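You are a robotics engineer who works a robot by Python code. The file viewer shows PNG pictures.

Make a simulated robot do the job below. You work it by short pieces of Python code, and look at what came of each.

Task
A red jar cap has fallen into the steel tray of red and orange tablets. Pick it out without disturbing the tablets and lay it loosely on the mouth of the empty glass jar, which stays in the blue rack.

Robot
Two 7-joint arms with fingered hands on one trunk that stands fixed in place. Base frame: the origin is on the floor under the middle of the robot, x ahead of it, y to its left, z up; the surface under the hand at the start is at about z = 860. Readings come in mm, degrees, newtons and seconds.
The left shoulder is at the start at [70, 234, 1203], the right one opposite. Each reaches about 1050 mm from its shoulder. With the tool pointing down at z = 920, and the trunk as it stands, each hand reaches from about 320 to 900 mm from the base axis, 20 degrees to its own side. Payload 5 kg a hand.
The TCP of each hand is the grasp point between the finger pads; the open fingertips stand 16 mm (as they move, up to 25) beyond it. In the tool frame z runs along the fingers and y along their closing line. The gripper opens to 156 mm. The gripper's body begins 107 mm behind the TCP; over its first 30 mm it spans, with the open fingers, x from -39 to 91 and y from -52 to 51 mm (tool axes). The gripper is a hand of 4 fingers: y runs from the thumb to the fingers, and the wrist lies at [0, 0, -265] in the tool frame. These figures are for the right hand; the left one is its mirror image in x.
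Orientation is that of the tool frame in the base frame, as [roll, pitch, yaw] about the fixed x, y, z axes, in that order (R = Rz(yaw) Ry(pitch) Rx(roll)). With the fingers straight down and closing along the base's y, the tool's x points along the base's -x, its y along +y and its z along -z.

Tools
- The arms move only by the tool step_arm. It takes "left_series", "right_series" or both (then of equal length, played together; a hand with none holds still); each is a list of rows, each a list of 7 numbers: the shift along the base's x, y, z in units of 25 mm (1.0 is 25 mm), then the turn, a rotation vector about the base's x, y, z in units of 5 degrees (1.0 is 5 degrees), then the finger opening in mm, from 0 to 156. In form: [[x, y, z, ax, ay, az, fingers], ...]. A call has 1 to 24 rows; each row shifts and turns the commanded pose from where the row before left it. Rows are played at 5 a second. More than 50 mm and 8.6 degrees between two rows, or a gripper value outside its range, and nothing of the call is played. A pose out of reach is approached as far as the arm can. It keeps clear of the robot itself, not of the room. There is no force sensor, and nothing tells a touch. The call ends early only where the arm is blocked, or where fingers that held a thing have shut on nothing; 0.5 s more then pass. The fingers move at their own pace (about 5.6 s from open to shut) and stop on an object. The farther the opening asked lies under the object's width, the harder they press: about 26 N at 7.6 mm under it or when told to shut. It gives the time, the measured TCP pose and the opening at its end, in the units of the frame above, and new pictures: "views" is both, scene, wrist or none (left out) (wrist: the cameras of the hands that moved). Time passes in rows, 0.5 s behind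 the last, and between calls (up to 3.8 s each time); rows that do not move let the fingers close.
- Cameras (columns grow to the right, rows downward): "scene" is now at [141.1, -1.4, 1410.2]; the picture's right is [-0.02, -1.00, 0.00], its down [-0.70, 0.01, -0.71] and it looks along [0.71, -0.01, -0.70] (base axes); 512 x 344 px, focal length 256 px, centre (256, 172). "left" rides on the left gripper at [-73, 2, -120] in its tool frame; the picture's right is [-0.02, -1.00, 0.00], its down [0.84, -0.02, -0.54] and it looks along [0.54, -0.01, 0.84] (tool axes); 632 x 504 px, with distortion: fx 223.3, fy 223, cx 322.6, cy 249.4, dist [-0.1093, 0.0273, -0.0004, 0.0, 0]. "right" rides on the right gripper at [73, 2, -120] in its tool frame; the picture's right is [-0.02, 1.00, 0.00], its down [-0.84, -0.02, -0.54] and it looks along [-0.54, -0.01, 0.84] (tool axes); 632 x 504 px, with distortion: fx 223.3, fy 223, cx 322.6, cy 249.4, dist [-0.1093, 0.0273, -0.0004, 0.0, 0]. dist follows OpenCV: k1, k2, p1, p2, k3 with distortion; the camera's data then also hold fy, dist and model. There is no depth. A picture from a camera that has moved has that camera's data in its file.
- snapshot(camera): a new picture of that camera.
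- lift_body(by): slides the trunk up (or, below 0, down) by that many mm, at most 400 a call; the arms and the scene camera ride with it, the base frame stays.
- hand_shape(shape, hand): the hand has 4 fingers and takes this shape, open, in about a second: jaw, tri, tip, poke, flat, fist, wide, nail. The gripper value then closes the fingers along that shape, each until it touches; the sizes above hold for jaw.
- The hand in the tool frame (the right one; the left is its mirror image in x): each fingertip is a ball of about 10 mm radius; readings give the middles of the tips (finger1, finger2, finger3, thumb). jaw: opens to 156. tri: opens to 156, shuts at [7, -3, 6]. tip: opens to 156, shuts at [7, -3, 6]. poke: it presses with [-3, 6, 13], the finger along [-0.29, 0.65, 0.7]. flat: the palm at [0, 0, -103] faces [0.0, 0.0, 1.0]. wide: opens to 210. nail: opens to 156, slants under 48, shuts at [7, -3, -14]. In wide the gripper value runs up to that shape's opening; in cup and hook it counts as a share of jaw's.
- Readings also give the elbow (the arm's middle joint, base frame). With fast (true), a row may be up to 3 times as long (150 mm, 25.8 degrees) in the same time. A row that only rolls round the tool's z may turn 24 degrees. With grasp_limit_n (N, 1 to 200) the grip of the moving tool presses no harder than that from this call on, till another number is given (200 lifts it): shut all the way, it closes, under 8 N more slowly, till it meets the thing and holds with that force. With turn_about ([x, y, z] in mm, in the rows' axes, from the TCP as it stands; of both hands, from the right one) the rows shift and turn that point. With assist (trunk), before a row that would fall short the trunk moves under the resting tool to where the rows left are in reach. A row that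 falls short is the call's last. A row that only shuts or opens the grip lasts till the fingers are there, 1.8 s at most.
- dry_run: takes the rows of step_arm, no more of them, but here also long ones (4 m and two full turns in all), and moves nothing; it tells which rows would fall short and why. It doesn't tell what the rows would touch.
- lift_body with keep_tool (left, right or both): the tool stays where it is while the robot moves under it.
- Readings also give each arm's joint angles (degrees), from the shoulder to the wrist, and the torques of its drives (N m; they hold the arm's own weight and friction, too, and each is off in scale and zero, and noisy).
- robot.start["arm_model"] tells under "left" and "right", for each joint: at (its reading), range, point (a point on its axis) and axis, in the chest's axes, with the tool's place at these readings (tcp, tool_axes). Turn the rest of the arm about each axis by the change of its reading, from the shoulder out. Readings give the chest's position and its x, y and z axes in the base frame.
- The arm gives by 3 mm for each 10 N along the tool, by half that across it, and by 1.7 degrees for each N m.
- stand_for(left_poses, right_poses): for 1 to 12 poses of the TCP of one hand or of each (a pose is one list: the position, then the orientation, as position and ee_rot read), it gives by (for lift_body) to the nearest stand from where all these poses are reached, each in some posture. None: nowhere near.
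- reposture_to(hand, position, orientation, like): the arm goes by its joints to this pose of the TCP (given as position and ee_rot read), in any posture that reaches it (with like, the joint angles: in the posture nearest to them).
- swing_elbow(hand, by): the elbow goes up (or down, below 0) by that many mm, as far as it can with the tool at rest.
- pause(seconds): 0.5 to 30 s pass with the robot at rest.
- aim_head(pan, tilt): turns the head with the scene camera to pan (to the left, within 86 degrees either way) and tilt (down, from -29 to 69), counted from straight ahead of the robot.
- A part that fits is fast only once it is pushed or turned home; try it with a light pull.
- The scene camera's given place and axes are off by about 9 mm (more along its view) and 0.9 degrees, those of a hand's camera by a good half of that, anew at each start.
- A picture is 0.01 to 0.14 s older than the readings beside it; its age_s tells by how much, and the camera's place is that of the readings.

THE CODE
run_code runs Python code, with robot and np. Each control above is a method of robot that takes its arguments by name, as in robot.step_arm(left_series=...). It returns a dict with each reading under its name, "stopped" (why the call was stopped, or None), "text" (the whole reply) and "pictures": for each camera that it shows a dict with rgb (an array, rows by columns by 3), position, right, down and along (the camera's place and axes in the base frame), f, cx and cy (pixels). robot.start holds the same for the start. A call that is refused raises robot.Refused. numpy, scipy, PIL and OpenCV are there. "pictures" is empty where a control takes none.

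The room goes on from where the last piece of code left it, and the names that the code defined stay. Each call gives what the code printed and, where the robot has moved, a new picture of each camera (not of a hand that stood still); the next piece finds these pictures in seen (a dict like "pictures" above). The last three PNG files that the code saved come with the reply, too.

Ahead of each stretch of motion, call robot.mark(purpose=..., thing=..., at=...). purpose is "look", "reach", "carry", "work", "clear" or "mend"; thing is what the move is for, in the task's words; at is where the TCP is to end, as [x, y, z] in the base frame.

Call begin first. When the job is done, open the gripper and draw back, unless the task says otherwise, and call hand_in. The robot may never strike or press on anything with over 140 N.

Request:
begin()

```text
The code runs in /workdir/runs/start0.
clock: 0.0
left_position: [655.2, 300.3, 1155.1]
left_ee_rot: [-180.0, 0.0, -179.9]
left_gripper_width: 155.7
left_shape: jaw
left_fingertips: [[-21.7, 87.1, 6.1], [22.0, 88.7, 6.4], [22.3, -87.9, 5.9], [-21.4, -87.7, 6.1]]
left_joint angles: [96.6, 50.2, -70.0, 73.3, -93.3, 115.2, -66.9]
left_joint torques: [27.24, 2.58, 12.93, 1.1, 1.35, -0.38, -0.16]
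left_elbow: [315.3, 485.1, 1244.3]
right_position: [584.2, -171.5, 1104.5]
right_ee_rot: [-180.0, 0.0, -180.0]
right_gripper_width: 155.9
right_shape: jaw
right_fingertips: [[22.3, 86.8, 6.1], [-22.5, 87.1, 6.4], [-22.3, -87.3, 6.3], [21.4, -87.2, 6.2]]
right_joint angles: [83.9, 45.9, -60.6, 92.3, -93.6, 115.2, 134.5]
right_joint torques: [19.62, 1.24, 12.05, 1.67, 1.06, -0.16, -0.12]
right_elbow: [336.4, -465.2, 1191.3]
trunk travel left (down, up): [-589.0, 351.0]
chest position: [0.9, -1.3, 1203.7]
chest axes: [[1.0, -0.0002, -0.0002], [0.0002, 1.0, 0.0], [0.0002, 0.0, 1.0]]
head pan, tilt: [-0.9, 44.5]
at 0 s; pictures: scene, right, left
```

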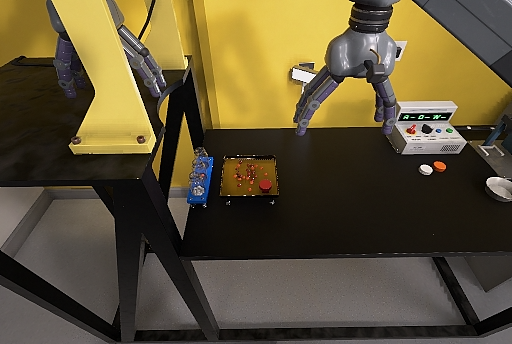

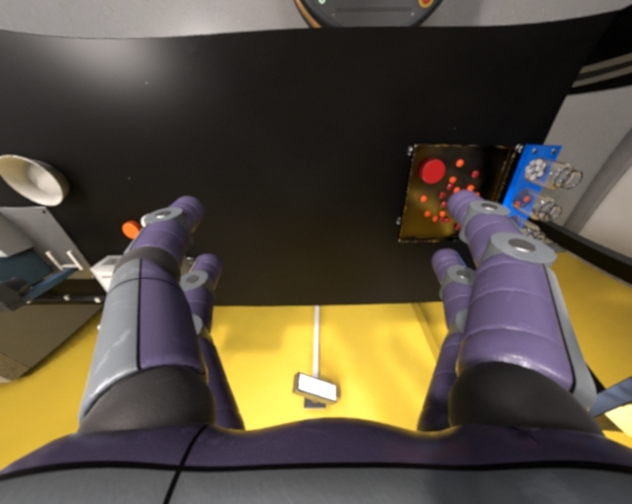

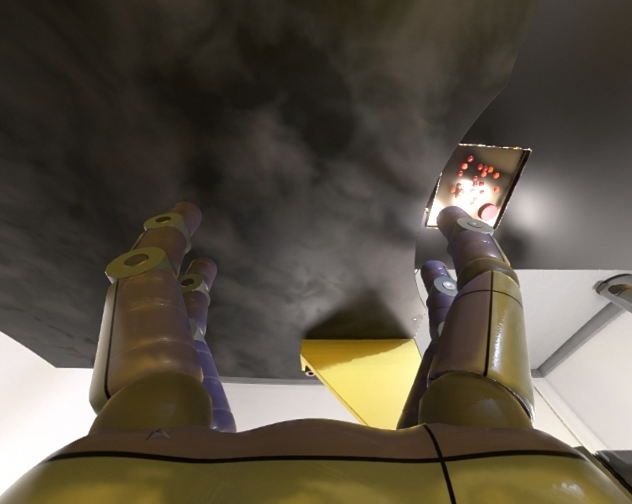

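```python
import cv2, pickle
from PIL import Image
st=robot.start
print(st.keys())
for k,v in st['pictures'].items():
    print(k,{a:(b if a!='rgb' else b.shape) for a,b in v.items()})
print(st['arm_model'])
def crop(p,box,s,name):
    im=Image.fromarray(p['rgb']).crop(box)
    im=im.resize((im.width*s,im.height*s),Image.BICUBIC); im.save(name)
P0=st['pictures']
crop(P0['scene'],(170,130,300,220),8,'a.png')
crop(P0['right'],(390,130,600,260),5,'b.png')
crop(P0['left'],(410,130,550,240),7,'c.png')
```

```text
dict_keys(['stopped', 'text', 'clock', 'left_position', 'left_ee_rot', 'left_gripper_width', 'left_shape', 'left_fingertips', 'left_joint angles', 'left_joint torques', 'left_elbow', 'right_position', 'right_ee_rot', 'right_gripper_width', 'right_shape', 'right_fingertips', 'right_joint angles', 'right_joint torques', 'right_elbow', 'trunk travel left (down, up)', 'chest position', 'chest axes', 'head pan, tilt', 'pictures', 'arm_model'])
scene {'position': array([ 1.4110e+02, -1.4000e+00,  1.4102e+03]), 'right': array([-0.0158, -0.9999,  0.    ]), 'down': array([-0.7008,  0.0111, -0.7133]), 'along': array([ 0.7132, -0.0113, -0.7009]), 'f': 256.3, 'cx': 256.0, 'cy': 172.0, 'age_s': 0.042, 'rgb': (344, 512, 3)}
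right {'position': array([ 511.4, -172. , 1223. ]), 'right': array([ 0.0251,  0.9997, -0.0026]), 'down': array([ 0.8377, -0.0196,  0.5459]), 'along': array([ 0.5456, -0.0159, -0.8378]), 'f': 223.3, 'cx': 322.6, 'cy': 249.4, 'fy': 223.0, 'dist': array([-0.1093,  0.0273, -0.0004,  0.    ,  0.    ]), 'model': 'radial', 'age_s': 0.056, 'rgb': (504, 632, 3)}
left {'position': array([ 727.2,  304.7, 1277.2]), 'right': array([ 0.0239, -0.9997,  0.0012]), 'down': array([-0.8387, -0.0194,  0.5443]), 'along': array([-0.5441, -0.0141, -0.8389]), 'f': 223.3, 'cx': 322.6, 'cy': 249.4, 'fy': 223.0, 'dist': array([-0.1093,  0.0273, -0.0004,  0.    ,  0.    ]), 'model': 'radial', 'age_s': 0.029, 'rgb': (504, 632, 3)}
{'left': {'at': [96.55, 50.23, -70.01, 73.28, -93.25, 115.16, -66.9], 'range': [[-66.0, 170.0], [-23.0, 147.0], [-147.0, 147.0], [2.0, 144.0], [-164.0, 164.0], [-115.0, 115.0], [-172.0, 172.0]], 'point': [[69.8, 156.9, 0.1], [69.8, 233.5, 0.1], [136.8, 314.6, 7.8], [315.4, 483.9, 39.7], [441.5, 465.8, 95.5], [654.2, 301.5, 217.7], [654.2, 301.5, 162.7]], 'axis': [[0.0, -1.0, 0.0], [-0.1143, 0.0, 0.9934], [-0.6355, -0.7686, -0.0731], [0.3684, -0.2187, -0.9036], [-0.8327, 0.3547, -0.4253], [0.3919, 0.92, -0.0001], [-0.0001, 0.0001, 1.0]], 'slides': [False, False, False, False, False, False, False], 'tcp': [654.3, 301.4, -46.9], 'tool_axes': [[-1.0, -0.0005, -0.0001], [-0.0005, 1.0, -0.0001], [0.0001, -0.0001, -1.0]]}, 'right': {'at': [83.91, 45.87, -60.55, 92.29, -93.6, 115.16, 134.54], 'range': [[-66.0, 170.0], [-23.0, 147.0], [-147.0, 147.0], [2.0, 144.0], [-164.0, 164.0], [-115.0, 115.0], [-172.0, 172.0]], 'point': [[69.8, -157.0, 0.1], [69.8, -233.6, 0.1], [142.8, -309.3, -7.7], [335.2, -465.9, -12.0], [446.1, -402.9, 43.7], [584.0, -172.2, 165.9], [584.0, -172.2, 110.9]],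 'axis': [[0.0, -1.0, 0.0], [-0.1059, 0.0, -0.9944], [0.6924, -0.7177, -0.0738], [-0.2587, -0.3423, 0.9033], [0.6454, 0.6345, 0.4253], [-0.7011, 0.7131, 0.0], [0.0001, 0.0001, -1.0]], 'slides': [False, False, False, False, False, False, False], 'tcp': [584.0, -172.1, -98.7], 'tool_axes': [[-1.0, 0.0005, -0.0001], [0.0005, 1.0, 0.0001], [0.0001, 0.0001, -1.0]]}}
at 0 s; pictures: a.png, b.png, c.png
```

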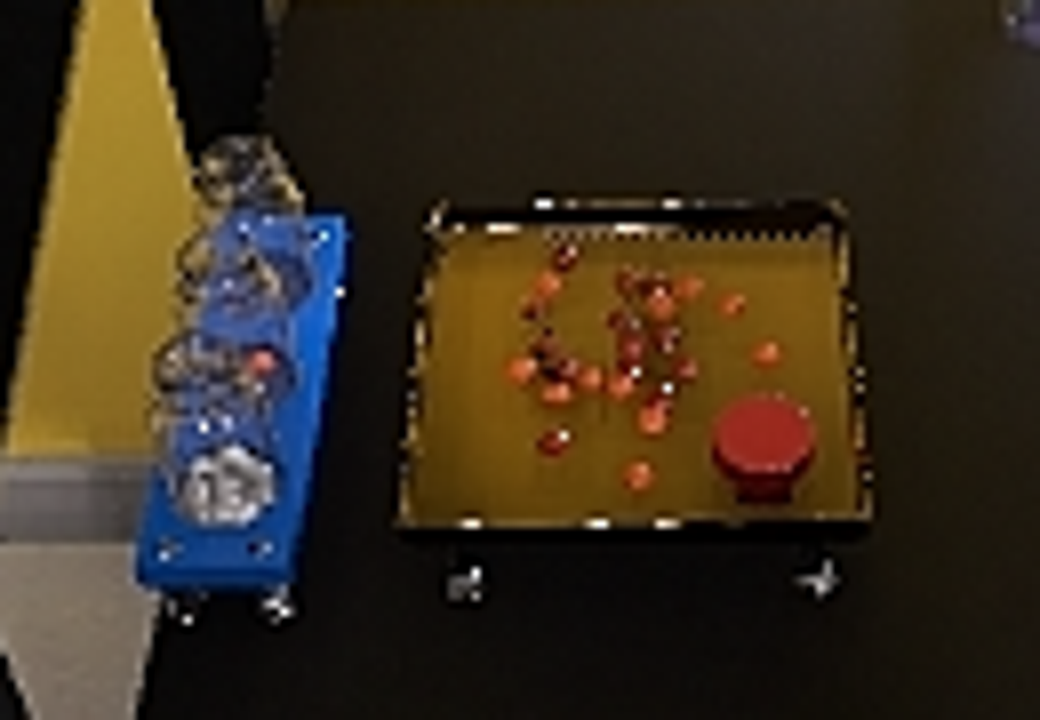

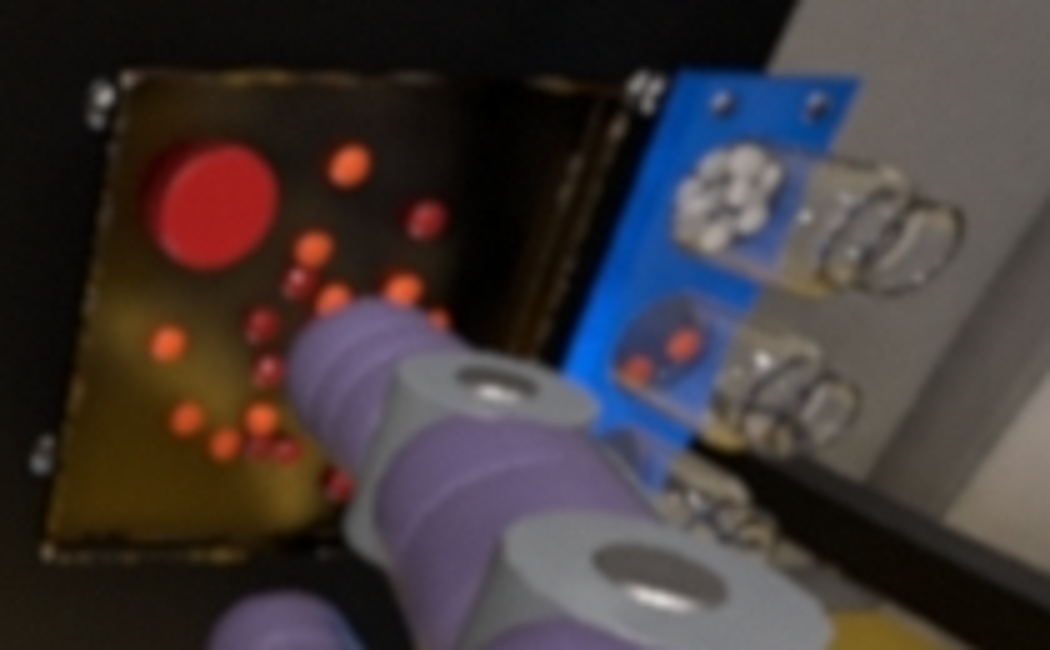

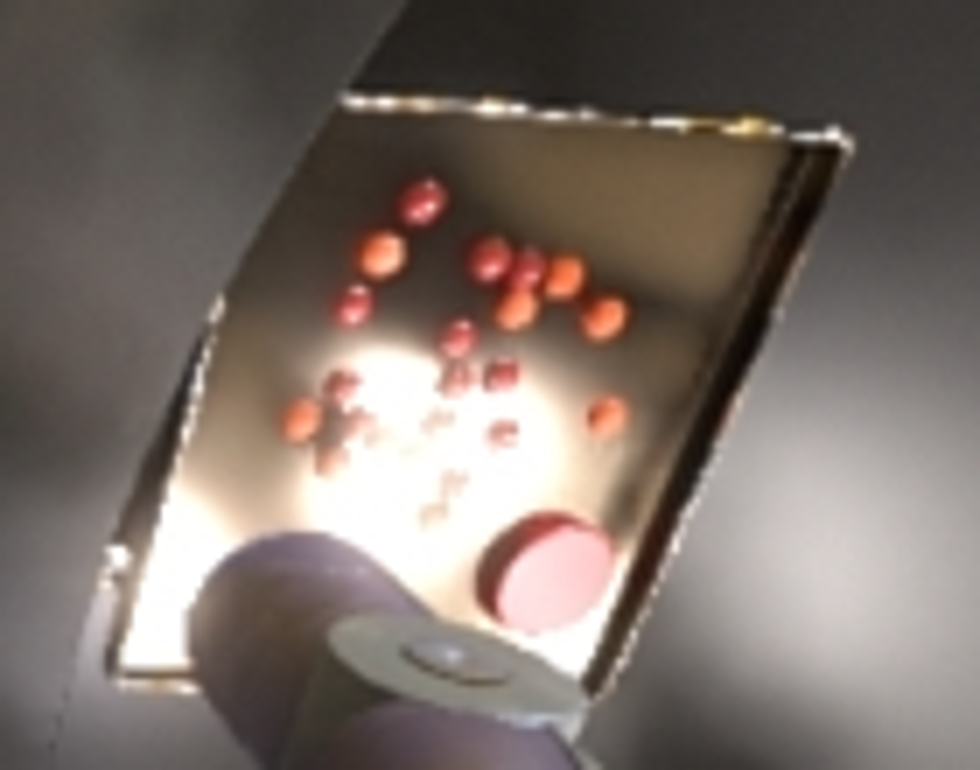

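```python
def ray(p,u,v):
    if 'dist' in p:
        K=np.array([[p['f'],0,p['cx']],[0,p['fy'],p['cy']],[0,0,1]])
        x,y=cv2.undistortPointsIter(np.array([[[u,v]]],float),K,np.array(p['dist']),None,None,(3,100,1e-9))[0,0]
    else:
        x,y=(u-p['cx'])/p['f'],(v-p['cy'])/p['f']
    d=p['along']+x*p['right']+y*p['down']
    return np.array(p['position']),d/np.linalg.norm(d)
def proj(p,X):
    X=np.atleast_2d(X)-p['position']
    z=X@p['along'];x=X@p['right']/z;y=X@p['down']/z
    if 'dist' in p:
        k1,k2,p1,p2,k3=p['dist'];r2=x*x+y*y;s=1+k1*r2+k2*r2*r2
        x,y=x*s+2*p1*x*y+p2*(r2+2*x*x),y*s+p1*(r2+2*y*y)+2*p2*x*y
    return np.c_[x*p['f']+p['cx'],y*p.get('fy',p['f'])+p['cy']]
def tri(*obs):
    A=np.zeros((3,3));b=np.zeros(3);R=[]
    for p,u,v in obs:
        o,d=ray(p,u,v);M=np.eye(3)-np.outer(d,d);A+=M;b+=M@o;R.append((M,o))
    X=np.linalg.solve(A,b)
    return X.round(1),[round(float(np.linalg.norm(M@(X-o))),1) for M,o in R]
def onz(p,u,v,z):
    o,d=ray(p,u,v);return (o+d*(z-o[2])/d[2]).round(1)
S,Rr,L=P0['scene'],P0['right'],P0['left']
s=lambda x,y:(S,170+x/8-.5,130+y/8-.5)
r=lambda x,y:(Rr,390+x/5-.5,130+y/5-.5)
l=lambda x,y:(L,410+x/7-.5,130+y/7-.5)
print('cap',tri(s(765,435),r(218,205),l(555,578)))
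print('cap sr',tri(s(765,435),r(218,205)),'rl',tri(r(218,205),l(555,578)))
print('tab',tri(s(767,353),r(168,343),l(606,414)))
print('tab',tri(s(732,304),r(186,418),l(604,317)))
print('tab',tri(s(639,475),r(350,165)))
print('tab',tri(s(653,419),r(314,248)))
print('tray far right',tri(s(843,205),r(47,553),l(848,138)))
print('tray near right',tri(s(873,525),r(127,77)))
print('tray near left',tri(s(397,525),r(625,88),l(115,682)))
print('rack near right',tri(s(297,570),r(683,72)))
print('rack near left',tri(s(138,568),r(860,78)))
print('bolt',tri(s(262,547),r(722,103)),tri(s(168,547),r(818,105)))
print('jar1 mouth',tri(s(195,365),r(915,245)))
print('jar2 mouth',tri(s(215,262),r(815,412)))
crop(S,(0,0,256,220),5,'a.png')
crop(S,(180,140,225,210),16,'b.png')
crop(Rr,(490,135,600,255),9,'c.png')
```

```text
cap (array([585.7, -21.9, 916. ]), [14.3, 0.7, 14.3])
cap sr (array([580.9, -31.7, 935.3]), [0.4, 0.4]) rl (array([582.8, -15.7, 906.5]), [5.3, 5.3])
tab (array([628.8, -24.3, 908.7]), [15.3, 1.2, 15.3])
tab (array([653.3, -13.2, 908.5]), [15.3, 1.2, 15.4])
tab (array([572.6,   7.9, 925.7]), [1.0, 1.0])
tab (array([594.8,   3.1, 927.2]), [1.4, 1.4])
tray far right (array([698.6, -53.9, 913.8]), [16.3, 1.1, 15.3])
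tray near right (array([549.1, -61.7, 930.9]), [2.1, 2.1])
tray near left (array([552.5,  93.5, 913.3]), [12.9, 4.0, 14.8])
rack near right (array([551. , 114.7, 904.4]), [3.0, 3.0])
rack near left (array([551.4, 164.8, 907. ]), [2.1, 2.1])
bolt (array([558.2, 126.5, 907.9]), [2.4, 2.4]) (array([558.6, 156.2, 907.7]), [2.6, 2.6])
jar1 mouth (array([583.2, 142.2, 964.2]), [2.5, 2.5])
jar2 mouth (array([629.6, 142.9, 963.5]), [3.3, 3.3])
at 0 s; pictures: a.png, b.png, c.png
```

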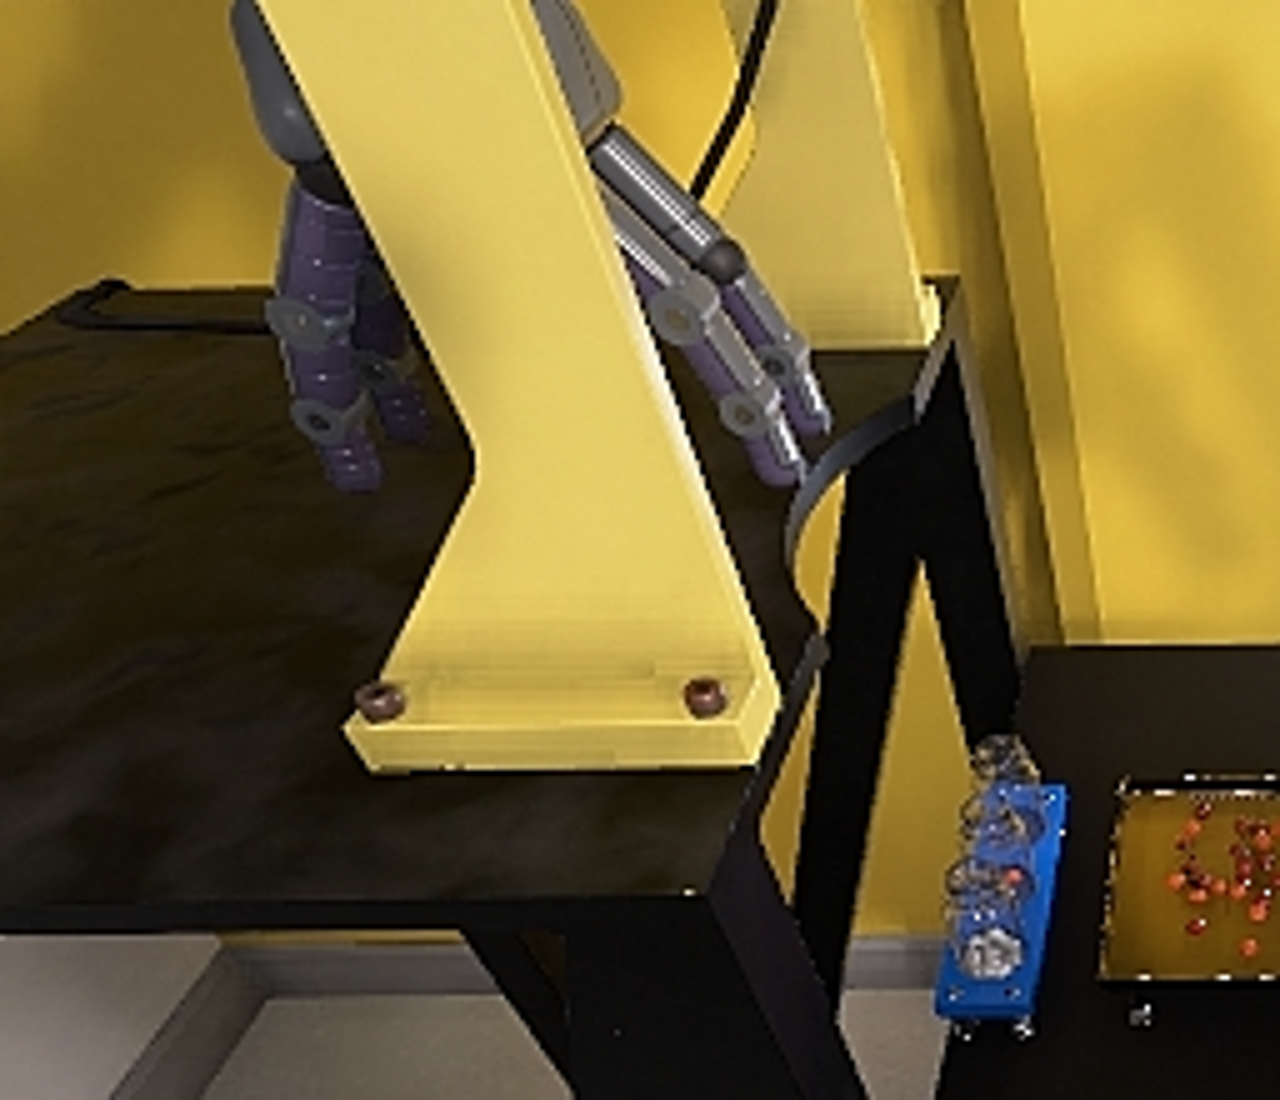

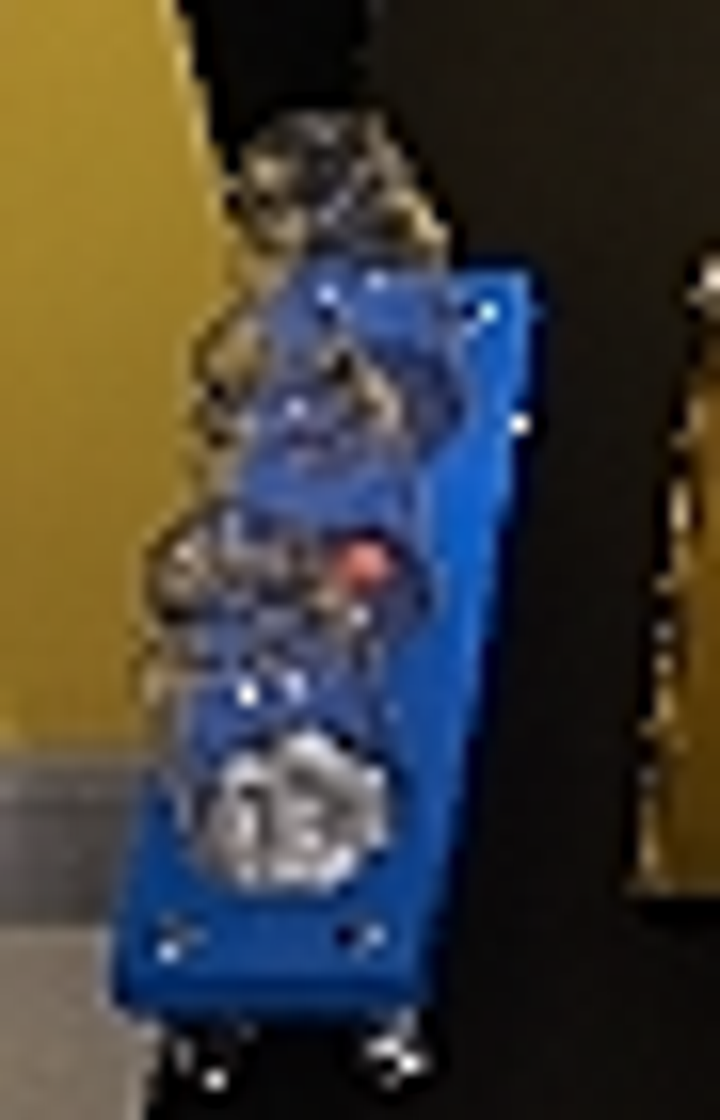

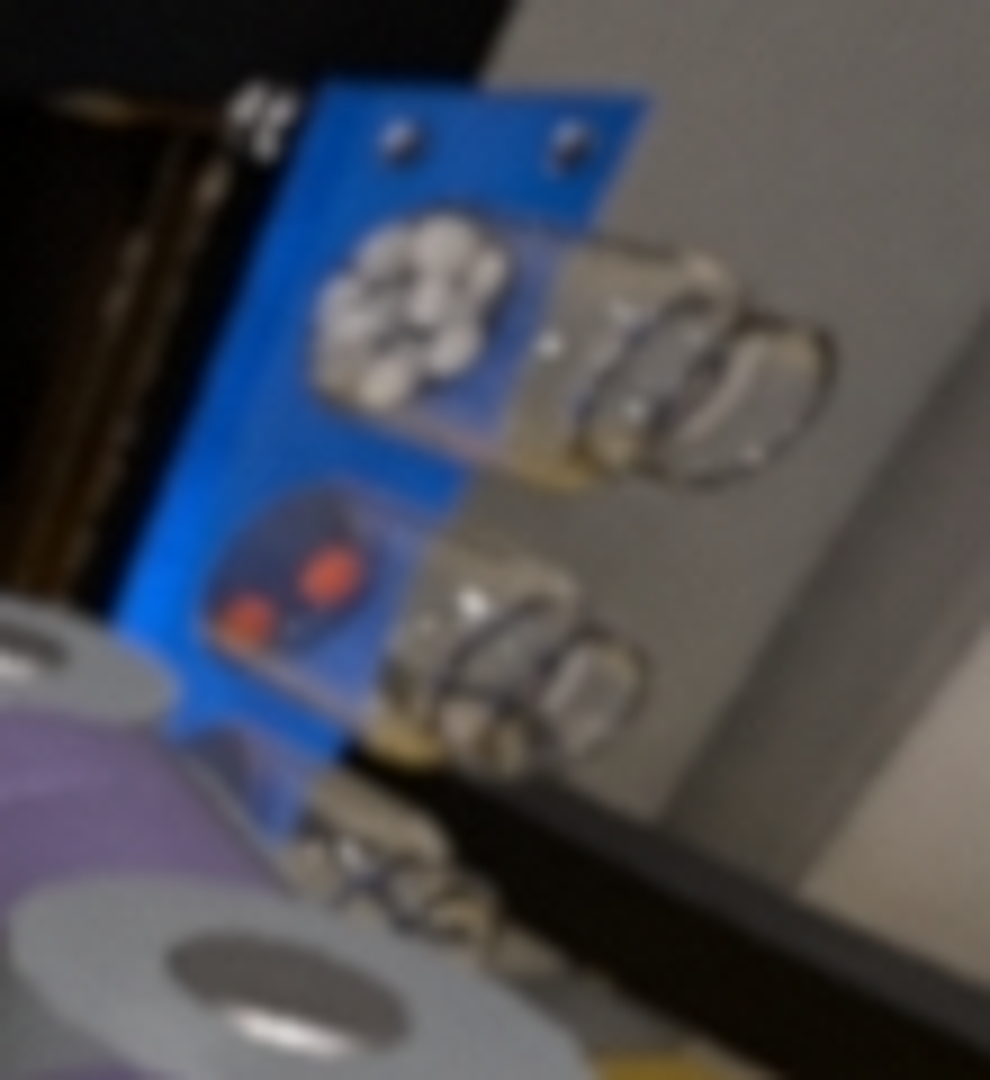

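```python
from scipy.spatial.transform import Rotation as Rot
from PIL import ImageDraw
def pose(rd,h): return np.array(rd[h+'_position']),Rot.from_euler('xyz',rd[h+'_ee_rot'],degrees=True).as_matrix()
def tips(rd,h):
    t,R=pose(rd,h);return t+np.array(rd[h+'_fingertips'])@R.T
def show(p,box,sc,name,pts=None,lines=None,gain=1.0,grid=False):
    a=np.clip((p['rgb']/255.)**(1/gain)*255,0,255).astype(np.uint8)
    im=Image.fromarray(a).crop(box);im=im.resize((im.width*sc,im.height*sc),Image.BICUBIC)
    d=ImageDraw.Draw(im)
    f=lambda q:((q[0]+.5-box[0])*sc,(q[1]+.5-box[1])*sc)
    if pts is not None:
        for q in pts:
            x,y=f(q);d.line([x-6,y,x+6,y],fill=(0,255,0));d.line([x,y-6,x,y+6],fill=(0,255,0))
    if lines is not None:
        for ln in lines: d.line([f(q) for q in ln],fill=(0,255,255))
    im.save(name)
def ball(p,C,rad=10):
    d=C-p['position'];D=np.linalg.norm(d);d=d/D;a=np.cross(d,[0.3,0.2,1]);a/=np.linalg.norm(a);b=np.cross(d,a)
    t=np.linspace(0,2*np.pi,40)[:,None];rr=rad*D/np.sqrt(D*D-rad*rad)
    return proj(p,C+rr*(a*np.cos(t)+b*np.sin(t)))
show(S,(280,60,410,150),8,'a.png',lines=[ball(S,c) for c in tips(st,'right')],gain=1.4)
show(Rr,(120,170,520,320),3,'b.png',lines=[ball(Rr,c) for c in tips(st,'right')],gain=1.4)
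show(L,(120,170,520,320),3,'c.png',lines=[ball(L,c) for c in tips(st,'left')],gain=1.4)
print(tri((S,164,126.5),(L,416,243)),tri((S,182.5,79.5),(L,513,68)))
```

```text
(array([ 614.7,  199.5, 1084.6]), [6.4, 6.4]) (array([ 761.7,  180.5, 1118.7]), [10.3, 10.3])
at 0 s; pictures: a.png, b.png, c.png
```

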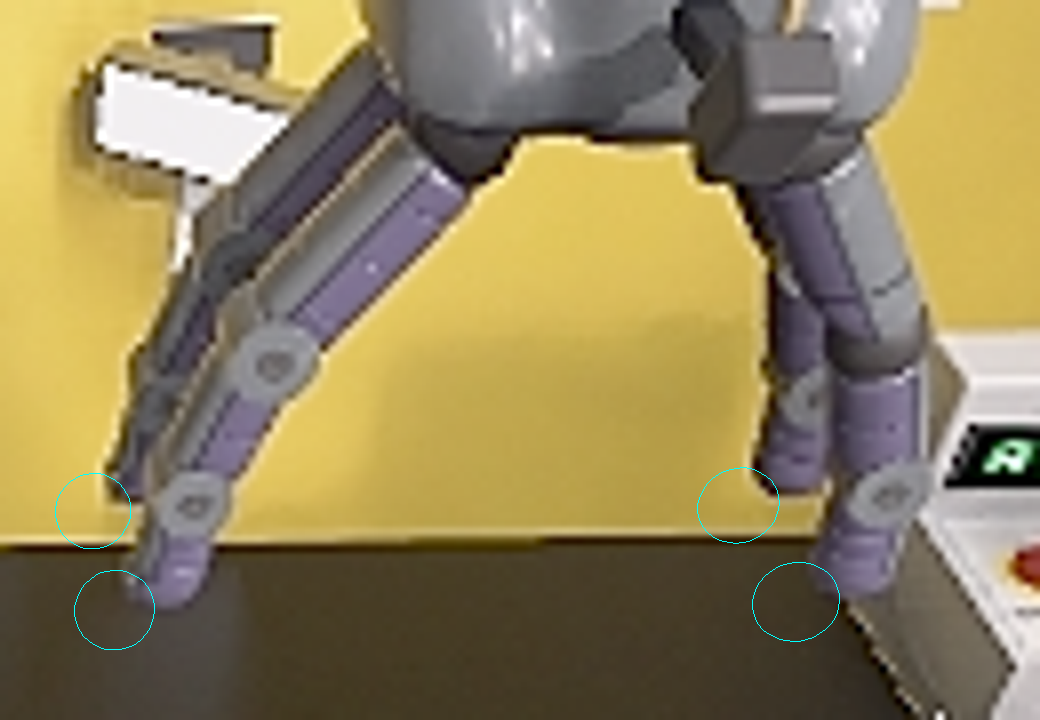

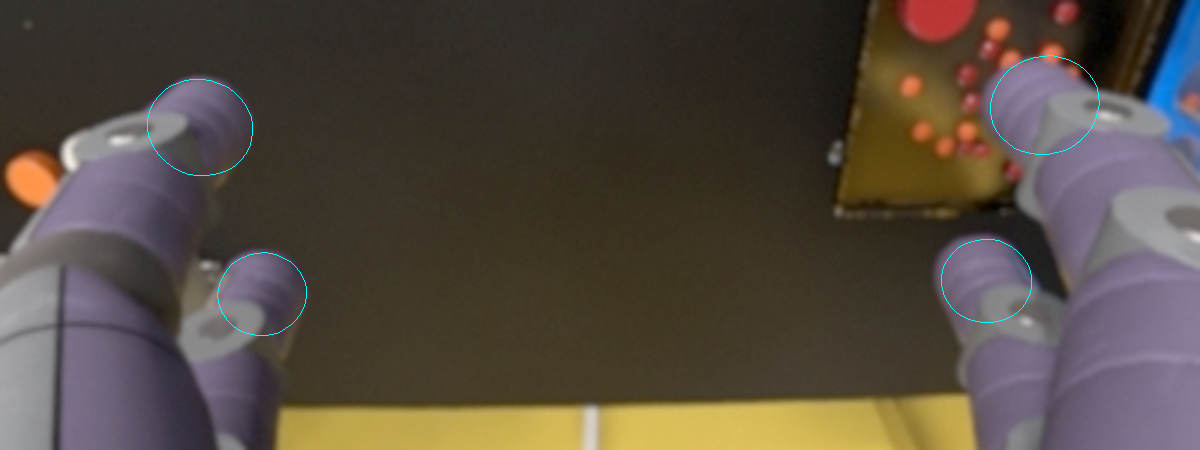

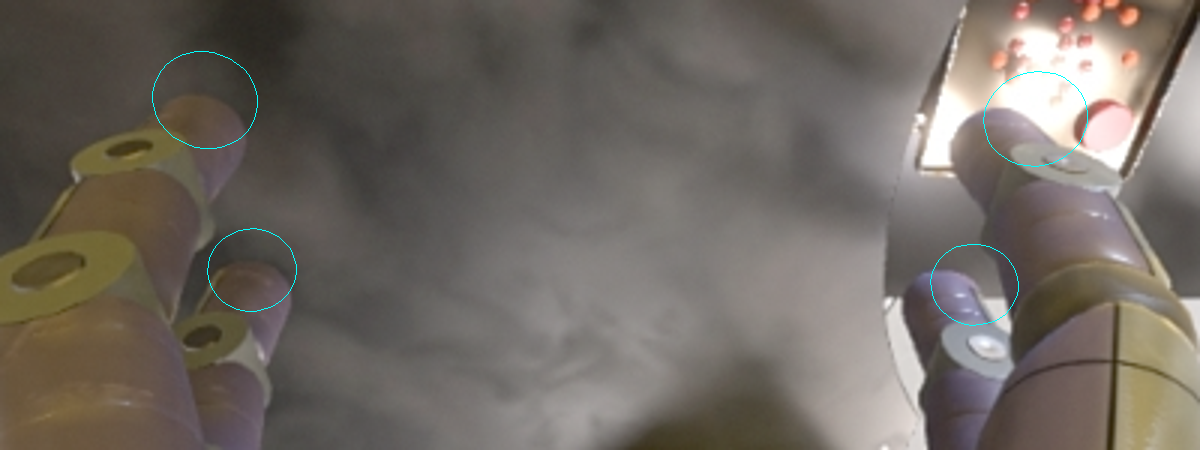

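```python
from scipy.optimize import least_squares
def corr(p,c):
    q=dict(p);M=np.c_[p['right'],p['down'],p['along']]
    U,_,Vt=np.linalg.svd(M);M=U@Vt
    q['position']=p['position']+M@c[:3]
    M2=M@Rot.from_rotvec(np.radians(c[3:6])).as_matrix()
    q['right'],q['down'],q['along']=M2.T
    return q
S['cam']='s';Rr['cam']='r';L['cam']='l'
SIG={'s':[6,6,10,.6,.6,.6],'r':[3.5,3.5,6,.4,.4,.4],'l':[3.5,3.5,6,.4,.4,.4]}
def bundle(known,pts):
    names=list(pts);x0=np.r_[np.zeros(18),np.concatenate([tri(*[o[:3] for o in pts[n]])[0] for n in names])]
    def res(x):
        C={k:x[6*i:6*i+6] for i,k in enumerate('srl')};cache={}
        def cc(p):
            if id(p) not in cache: cache[id(p)]=corr(p,C[p['cam']])
            return cache[id(p)]
        out=[C[k]/SIG[k] for k in 'srl']
        for (p,u,v),X,sg in known: out.append((proj(cc(p),X)[0]-[u,v])/sg)
        for i,n in enumerate(names):
            for o in pts[n]:
                p,u,v=o[:3];out.append((proj(cc(p),x[18+3*i:21+3*i])[0]-[u,v])/(o[3] if len(o)>3 else .6))
        return np.concatenate(out)
    so=least_squares(res,x0,loss='soft_l1',f_scale=2);x=so.x
    cov=np.linalg.inv(so.jac.T@so.jac);sd=np.sqrt(np.diag(cov))
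    C={k:x[6*i:6*i+6] for i,k in enumerate('srl')}
    for i,k in enumerate('srl'): print(k,C[k].round(2),sd[6*i:6*i+6].round(2))
    X={n:x[18+3*i:21+3*i] for i,n in enumerate(names)}
    for i,n in enumerate(names): print(n,X[n].round(1),sd[18+3*i:21+3*i].round(1),[round(float(np.linalg.norm(proj(corr(o[0],C[o[0]['cam']]),X[n])[0]-o[1:3])),1) for o in pts[n]])
    print('known',[(proj(corr(p,C[p['cam']]),Xk)[0]-[u,v]).round(1).tolist() for (p,u,v),Xk,sg in known])
    return C,X
def px(p,box,sc): return lambda x,y:(p,box[0]+x/sc-.5,box[1]+y/sc-.5)
a=px(S,(280,60),8);b=px(Rr,(120,170),3);c=px(L,(120,170),3);a2=px(S,(0,0),5)
TR,TL=tips(st,'right'),tips(st,'left');print(TR,TL)
known=[(a(170,570),TR[0],1),(a(143,465),TR[1],1),(a(793,457),TR[2],1),(a(855,560),TR[3],1),
(b(1036,108),TR[0],1.5),(b(980,277),TR[1],1.5),(b(262,291),TR[2],1.5),(b(202,125),TR[3],1.5),
(c(195,140),TL[0],2),(c(248,300),TL[1],2),(c(946,310),TL[2],2),(c(1003,156),TL[3],2),
(a2(405,418),TL[0],1.5),(a2(350,465),TL[1],1.5),(a2(778,460),TL[2],1.5),(a2(808,412),TL[3],1.5)]
pts={'cap':[s(765,435),r(218,205),l(555,578)],
't1':[s(767,353),r(168,343),l(606,414)],'t2':[s(732,304),r(186,418),l(604,317)],
't3':[s(639,475),r(350,165)],'t4':[s(653,419),r(314,248)],'t5':[s(690,288),r(226,443),l(564,275)],'t6':[s(554,441),r(427,218)],
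't7':[s(565,256),l(423,201)],'t8':[s(546,285),l(382,254)],'t9':[s(521,371),l(301,419)],
'trayFR':[s(843,205)+(1.2,),r(47,553)+(1.2,),l(848,138)+(1.2,)],'trayNR':[s(873,525)+(1.2,),r(127,77)+(1.2,)],
'trayNL':[s(397,525)+(1.2,),r(625,88)+(2,),l(115,682)+(1.2,)],
'rackNR':[s(297,570)+(1.5,),r(700,72)+(2,)],'rackNL':[s(138,568)+(1,),r(860,78)+(1,)],
'boltR':[s(262,547),r(722,103)],'boltL':[s(168,547),r(818,105)],
'j1':[s(195,365)+(1.5,),r(915,245)+(1.5,)],'j2':[s(215,262)+(1.5,),r(815,412)+(1.5,)]}
C,X=bundle(known,pts)
Sc,Rc,Lc=corr(S,C['s']),corr(Rr,C['r']),corr(L,C['l'])
print(tri((Sc,164,126.5),(Lc,416,243)),tri((Sc,182.5,79.5),(Lc,513,68)))
show(L,(280,0,632,440),3,'a.png',gain=1.5)
show(S,(0,0,512,344),3,'b.png',gain=1.8)
```

```text
[[ 561.9  -84.7 1098.4]
 [ 606.7  -84.4 1098.1]
 [ 606.5 -258.8 1098.2]
 [ 562.8 -258.7 1098.3]] [[ 676.74794885  387.43774096 1149.        ]
 [ 633.04522288  388.96146768 1148.7       ]
 [ 633.05344833  212.36121306 1149.2       ]
 [ 676.7530327   212.6374836  1149.        ]]
s [-6.7   2.81  0.55 -0.87 -0.65  0.  ] [4.19 3.91 2.14 0.39 0.35 0.19]
r [ 0.13  0.31 -1.29 -0.11  0.19 -0.  ] [1.2  1.   0.85 0.32 0.3  0.2 ]
l [ 3.36 -6.6  -4.68  0.21  0.36  0.24] [1.27 1.19 1.2  0.35 0.26 0.27]
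cap [587.4 -17.9 910.1] [1.5 1.1 2.2] [0.1, 0.3, 0.5]
t1 [631.2 -20.2 902.2] [1.6 1.1 2.3] [0.3, 0.1, 0.1]
t2 [656.   -8.8 902.1] [1.6 1.2 2.3] [0.1, 0.2, 0.2]
t3 [576.9  23.1 902.6] [1.7 1.6 2.9] [0.0, 0.0]
t4 [601.1  18.6 902.7] [1.8 1.6 3.1] [0.1, 0.1]
t5 [665.1   6.4 902.1] [1.6 1.2 2.2] [0.2, 0.1, 0.0]
t6 [591.6  51.3 903.2] [1.8 1.8 3. ] [0.1, 0.0]
t7 [680.2  51.2 903.7] [1.7 1.5 2.7] [0.1, 0.1]
t8 [667.   57.  902.6] [1.7 1.5 2.6] [0.1, 0.1]
t9 [625.1  64.2 901.8] [1.7 1.5 2.5] [0.0, 0.0]
trayFR [702.1 -49.1 907.8] [2.2 1.8 3. ] [0.4, 0.2, 0.1]
trayNR [553.3 -49.3 906.7] [2.1 2.2 5.2] [0.9, 0.4]
trayNL [552.7  97.5 907.3] [2.1 2.  3. ] [0.7, 1.1, 0.5]
rackNR [550.7 133.3 888.9] [3.1 4.3 5.5] [0.2, 0.2]
rackNL [552.  184.5 889.2] [2.3 3.2 3.9] [0.2, 0.1]
boltR [559.5 145.3 888.6] [1.9 2.1 3.1] [0.2, 0.1]
boltL [559.6 175.8 889.3] [2.  2.2 3.2] [0.1, 0.1]
j1 [585.4 161.  948.7] [2.7 4.4 4.3] [0.3, 0.2]
j2 [634.6 162.8 946.5] [3.4 4.8 4.8] [0.3, 0.1]
known [[-0.5, -0.5], [0.0, 0.3], [0.3, 0.4], [-0.0, -0.4], [0.0, -1.2], [-0.2, 0.4], [0.2, 0.1], [-0.1, 0.4], [1.1, -0.2], [-0.9, -0.2], [0.2, 0.1], [-0.3, -0.8], [0.2, -0.6], [0.5, -0.0], [0.1, -0.2], [-0.7, -0.3]]
(array([ 614.3,  202.7, 1077.5]), [6.1, 6.1]) (array([ 764. ,  186.6, 1114.3]), [3.1, 3.1])
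at 0 s; pictures: a.png, b.png
```

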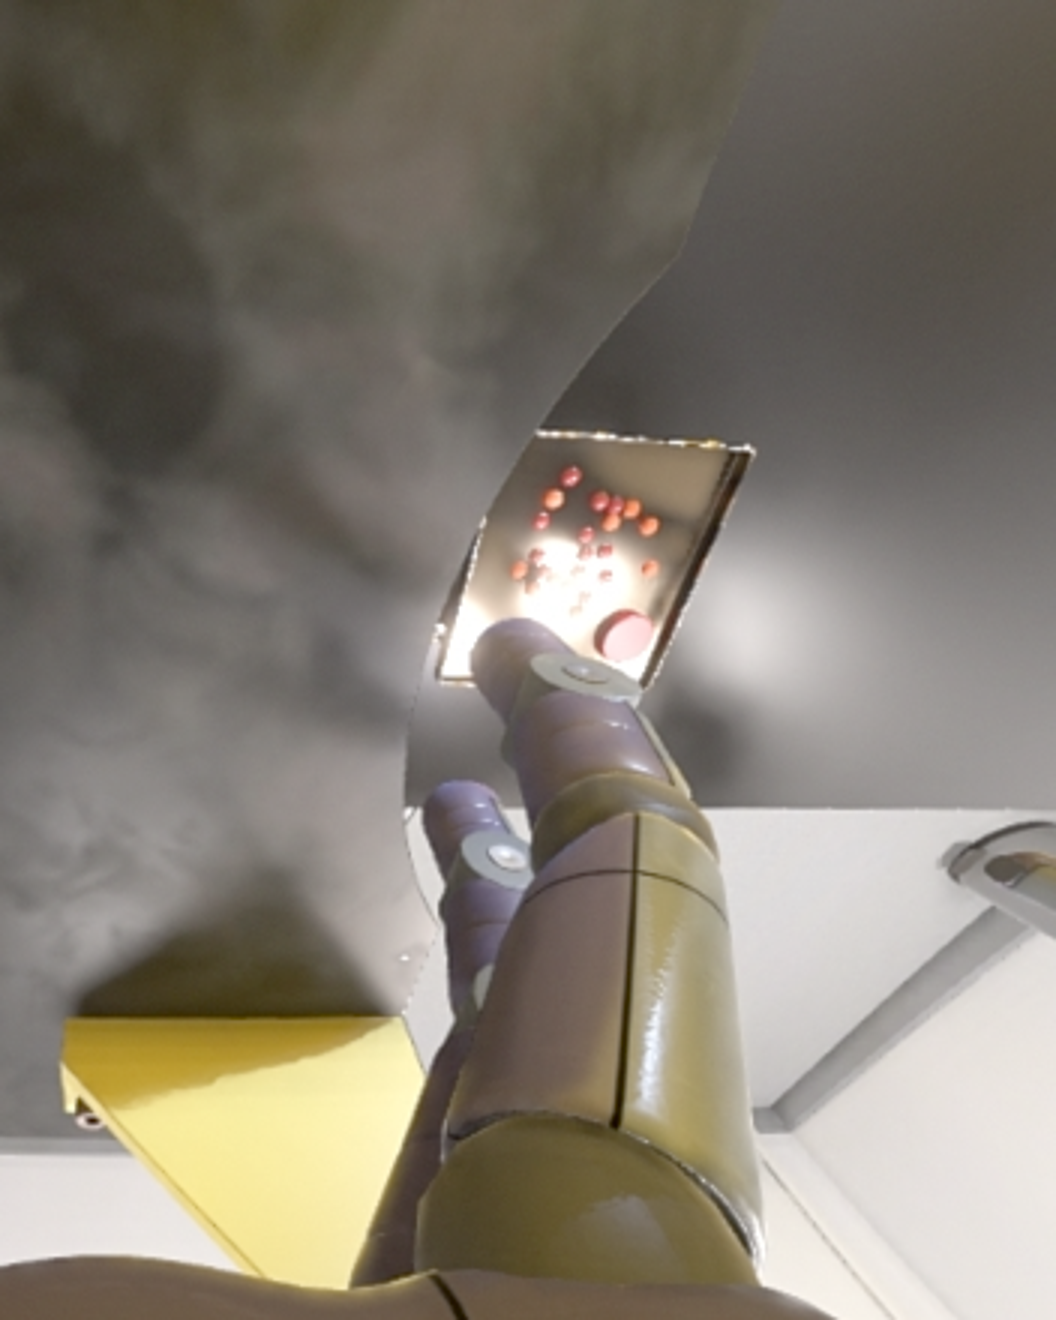

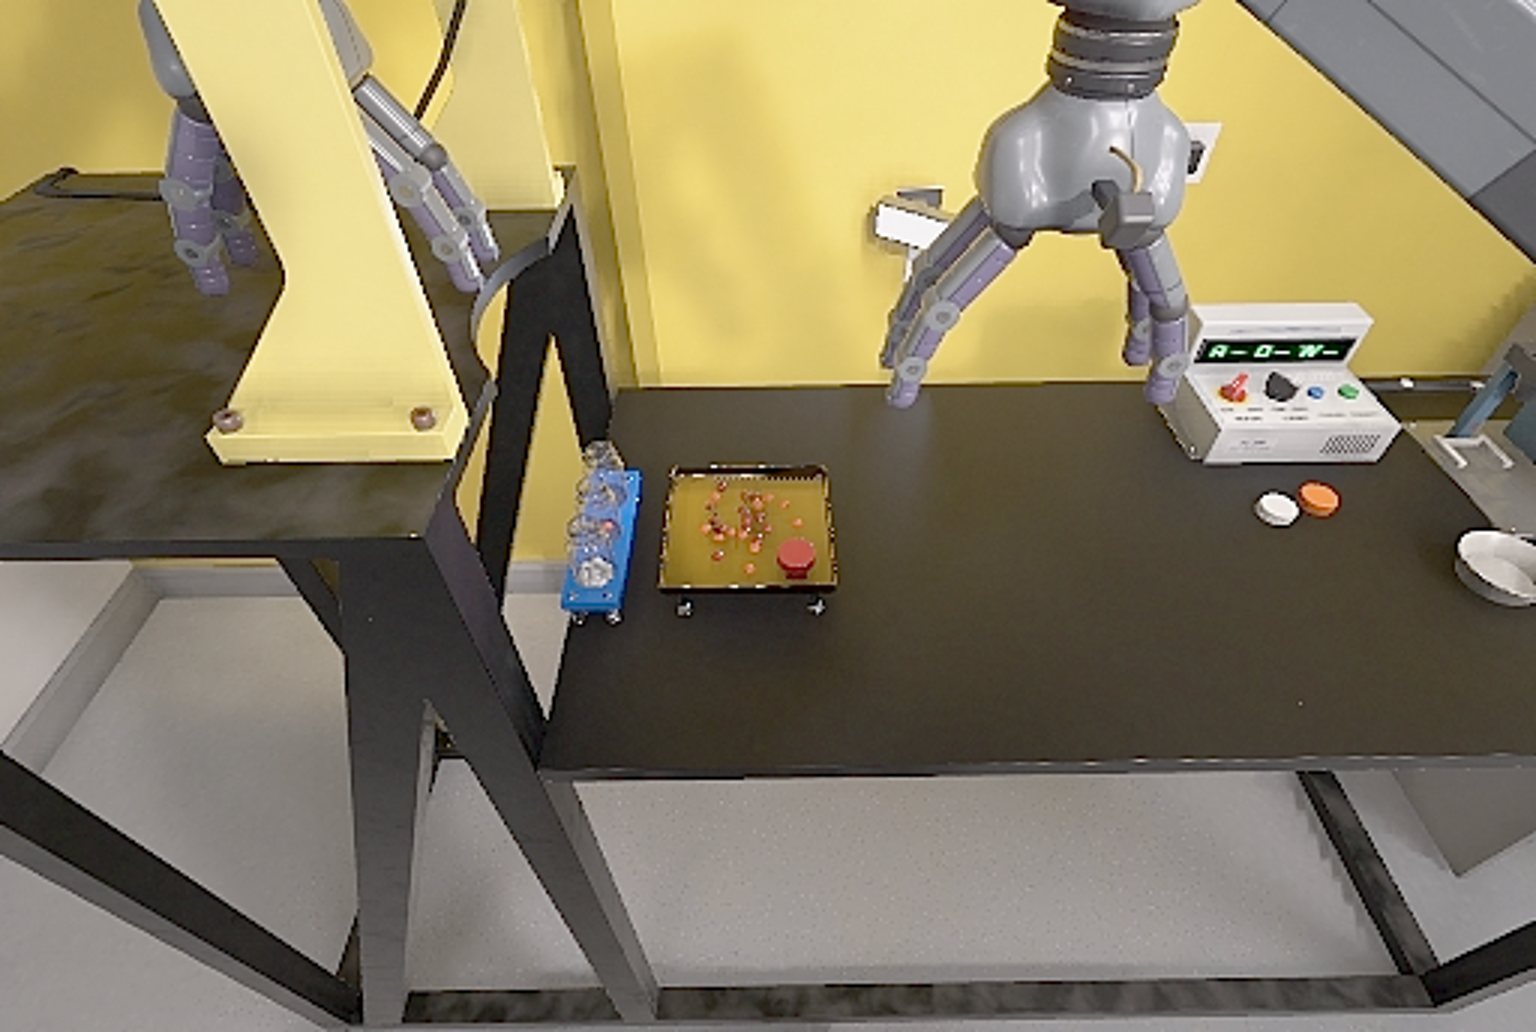

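```python
la=px(L,(280,0),3);sb=px(S,(0,0),3)
def T2(*o): return tri(*[(corr(p,C[p['cam']]),u,v) for p,u,v in o])
def Z(o,z): return onz(corr(o[0],C[o[0]['cam']]),o[1],o[2],z)
print('notch near',T2(la(440,925),sb(494,378)),'notch far',T2(la(682,252),sb(547,238)))
for q in [(770,10),(682,252),(600,345),(537,428),(485,520),(440,620),(410,730),(405,830),(440,925),(403,1015)]: print(Z(la(*q),1112))
print('corner',Z(sb(424,537),1112))
sj=px(S,(180,140),16)
print('j3',Z(sj(310,170),947),'j2',Z(sj(275,360),947),'j1',Z(sj(232,570),947))
print('cap edge',[Z(r(*q),910) for q in [(160,215),(278,195),(235,142),(205,268)]])
R0=pose(st,'right')[1]
def Rt(yaw,tilt): # tilt about closing axis, wrist toward camera side
    return Rot.from_euler('z',yaw,degrees=True).as_matrix()@np.diag([-1.,1,-1])@Rot.from_euler('y',-tilt,degrees=True).as_matrix()
print(Rt(48,20).round(2))
def row(p0,Ra,p1,Rb,g): return list((np.array(p1)-p0)/25)+list(Rot.from_matrix(Rb@Ra.T).as_rotvec(degrees=True)/5)+[g]
Rg=Rt(48,20);p0=np.array(st['right_position'])
W=[p0,np.array([580,-25,1000.]),np.array([587,-18,914.]),np.array([587,-18,990.]),np.array([684,163,990.]),np.array([684,163,953.])]
rows=[row(W[i],R0 if i==0 else Rg,W[i+1],Rg,50) for i in range(5)]
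print(robot.dry_run(right_series=rows)['text'])
```

```text
notch near (array([ 558.4,  184.1, 1116.2]), [0.1, 0.1]) notch far (array([ 756.9,  187.3, 1117.9]), [1.1, 1.1])
[ 792.3  184.  1112. ]
[ 758.3  181.8 1112. ]
[ 739.7  193.7 1112. ]
[ 721.2  203.2 1112. ]
[ 699.   210.1 1112. ]
[ 671.9  215.  1112. ]
[ 637.3  214.9 1112. ]
[ 599.2  206.6 1112. ]
[ 553.8  181.  1112. ]
[ 499.3  180.4 1112. ]
corner [ 420.   188.7 1112. ]
j3 [682.1 162.8 947. ] j2 [634.  161.5 947. ] j1 [586.  160.8 947. ]
cap edge [array([590. , -34.1, 910. ]), array([ 5.84e+02, -6.00e-01,  9.10e+02]), array([569.7, -16.5, 910. ]), array([605.2, -17.5, 910. ])]
[[-0.63 -0.74  0.23]
 [-0.7   0.67  0.25]
 [-0.34  0.   -0.94]]
every row is in reach
right fingertips at the last pose, as now bent (base frame): [[607.0, 207.0, 940.0], [635.0, 238.0, 955.0], [764.0, 121.0, 955.0], [736.0, 90.0, 940.0]]
at 0 s; pictures: scene
```

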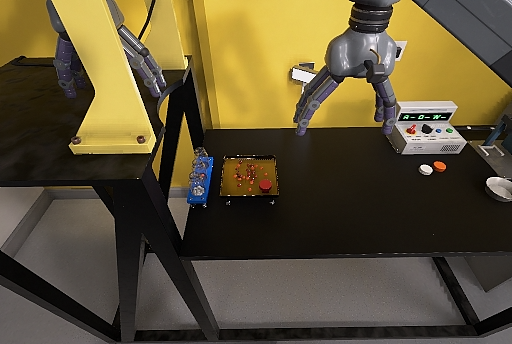

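```python
robot.mark(purpose='reach',thing='red jar cap',at=[587,-18,914])
rd=robot.hand_shape(shape='tip',hand='right');print(rd['text'])
```

```text
clock: 0.9
left_position: [655.1, 300.5, 1155.0]
left_ee_rot: [-180.0, 0.0, -179.9]
left_gripper_width: 155.7
left_shape: jaw
left_fingertips: [[-21.7, 87.1, 6.1], [22.0, 88.7, 6.4], [22.3, -87.9, 5.9], [-21.4, -87.7, 6.1]]
left_joint angles: [96.5, 50.2, -70.0, 73.3, -93.3, 115.2, -66.9]
left_joint torques: [26.63, 2.51, 12.19, 0.69, 1.36, -0.3, -0.28]
left_elbow: [315.3, 485.1, 1244.3]
right_position: [584.2, -171.3, 1104.5]
right_ee_rot: [-180.0, 0.0, -180.0]
right_gripper_width: 155.9
right_shape: tip
right_fingertips: [[22.3, 86.8, 6.1], [-22.5, 87.1, 6.4], [-22.3, -87.3, 6.3], [21.4, -87.2, 6.2]]
right_joint angles: [83.9, 45.9, -60.6, 92.3, -93.6, 115.2, 134.5]
right_joint torques: [19.11, 2.77, 12.92, 2.5, 1.07, -0.19, -0.13]
right_elbow: [336.4, -465.2, 1191.3]
trunk travel left (down, up): [-589.0, 351.0]
chest position: [0.9, -1.3, 1203.7]
chest axes: [[1.0, 0.0001, -0.0002], [-0.0001, 1.0, 0.0], [0.0002, 0.0, 1.0]]
head pan, tilt: [-0.9, 44.5]
at 1 s; pictures: scene
```

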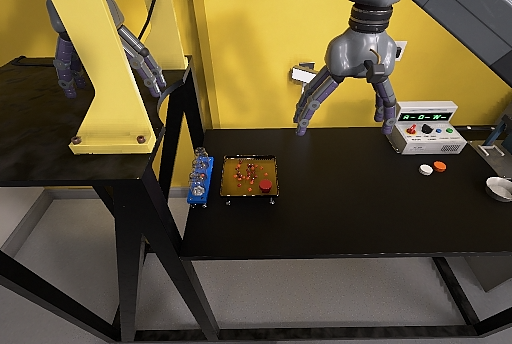

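```python
cmd={'p':np.array(rd['right_position']),'R':pose(rd,'right')[1]}
def ease(n):
    t=np.linspace(0,1,n+1);return t*t*(3-2*t)
def go(p1,R1,g,n,views='both',**kw):
    e=np.diff(ease(n));dp=np.array(p1,float)-cmd['p'];rv=Rot.from_matrix(R1@cmd['R'].T).as_rotvec(degrees=True)
    rows=[[float(x) for x in list(dp*k/25)+list(rv*k/5)+[g]] for k in e]
    o=robot.step_arm(right_series=rows,views=views,**kw);cmd['p']=np.array(p1,float);cmd['R']=R1
    rep(o);return o
def rep(o):
    print('stopped',o['stopped'])
    for k in o:
        if k.startswith('right_') or k in('clock','chest position','left_position'): print(k,o[k])
    for k,p in o['pictures'].items(): p['cam']=k[0]
robot.mark(purpose='reach',thing='red jar cap',at=[574,-33,982])
o1=go([574,-33,982],Rt(48,20),52,20)
S1,R1=o1['pictures']['scene'],o1['pictures']['right']
print(tips(o1,'right'))
show(R1,(116,40,516,340),3,'a.png',gain=1.3,lines=[ball(corr(R1,C['r']),c) for c in tips(o1,'right')],pts=proj(corr(R1,C['r']),np.array(list(X.values()))))
```

```text
stopped None
clock 5.3
left_position [655.4, 300.1, 1154.9]
right_position [573.7, -33.4, 981.5]
right_ee_rot [179.6, 19.9, -132.2]
right_gripper_width 51.5
right_shape tip
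right_fingertips [[23.2, 35.3, 6.2], [-21.7, 35.8, 6.5], [-21.9, -34.7, 6.5], [21.9, -35.4, 6.4]]
right_joint angles [78.1, 48.1, -72.5, 108.0, -98.3, 80.8, 100.3]
right_joint torques [17.08, 2.66, 13.66, 2.35, 1.07, -0.55, -0.12]
right_elbow [325.7, -477.7, 1161.4]
chest position [1.0, -1.5, 1203.7]
[[534.22598488 -24.31900436 968.0052733 ]
 [562.28116148   7.3690015  983.00951774]
 [614.74546672 -39.72272683 982.61480372]
 [587.57823118 -70.7271271  967.79561086]]
at 5 s; pictures: scene, right, a.png
```

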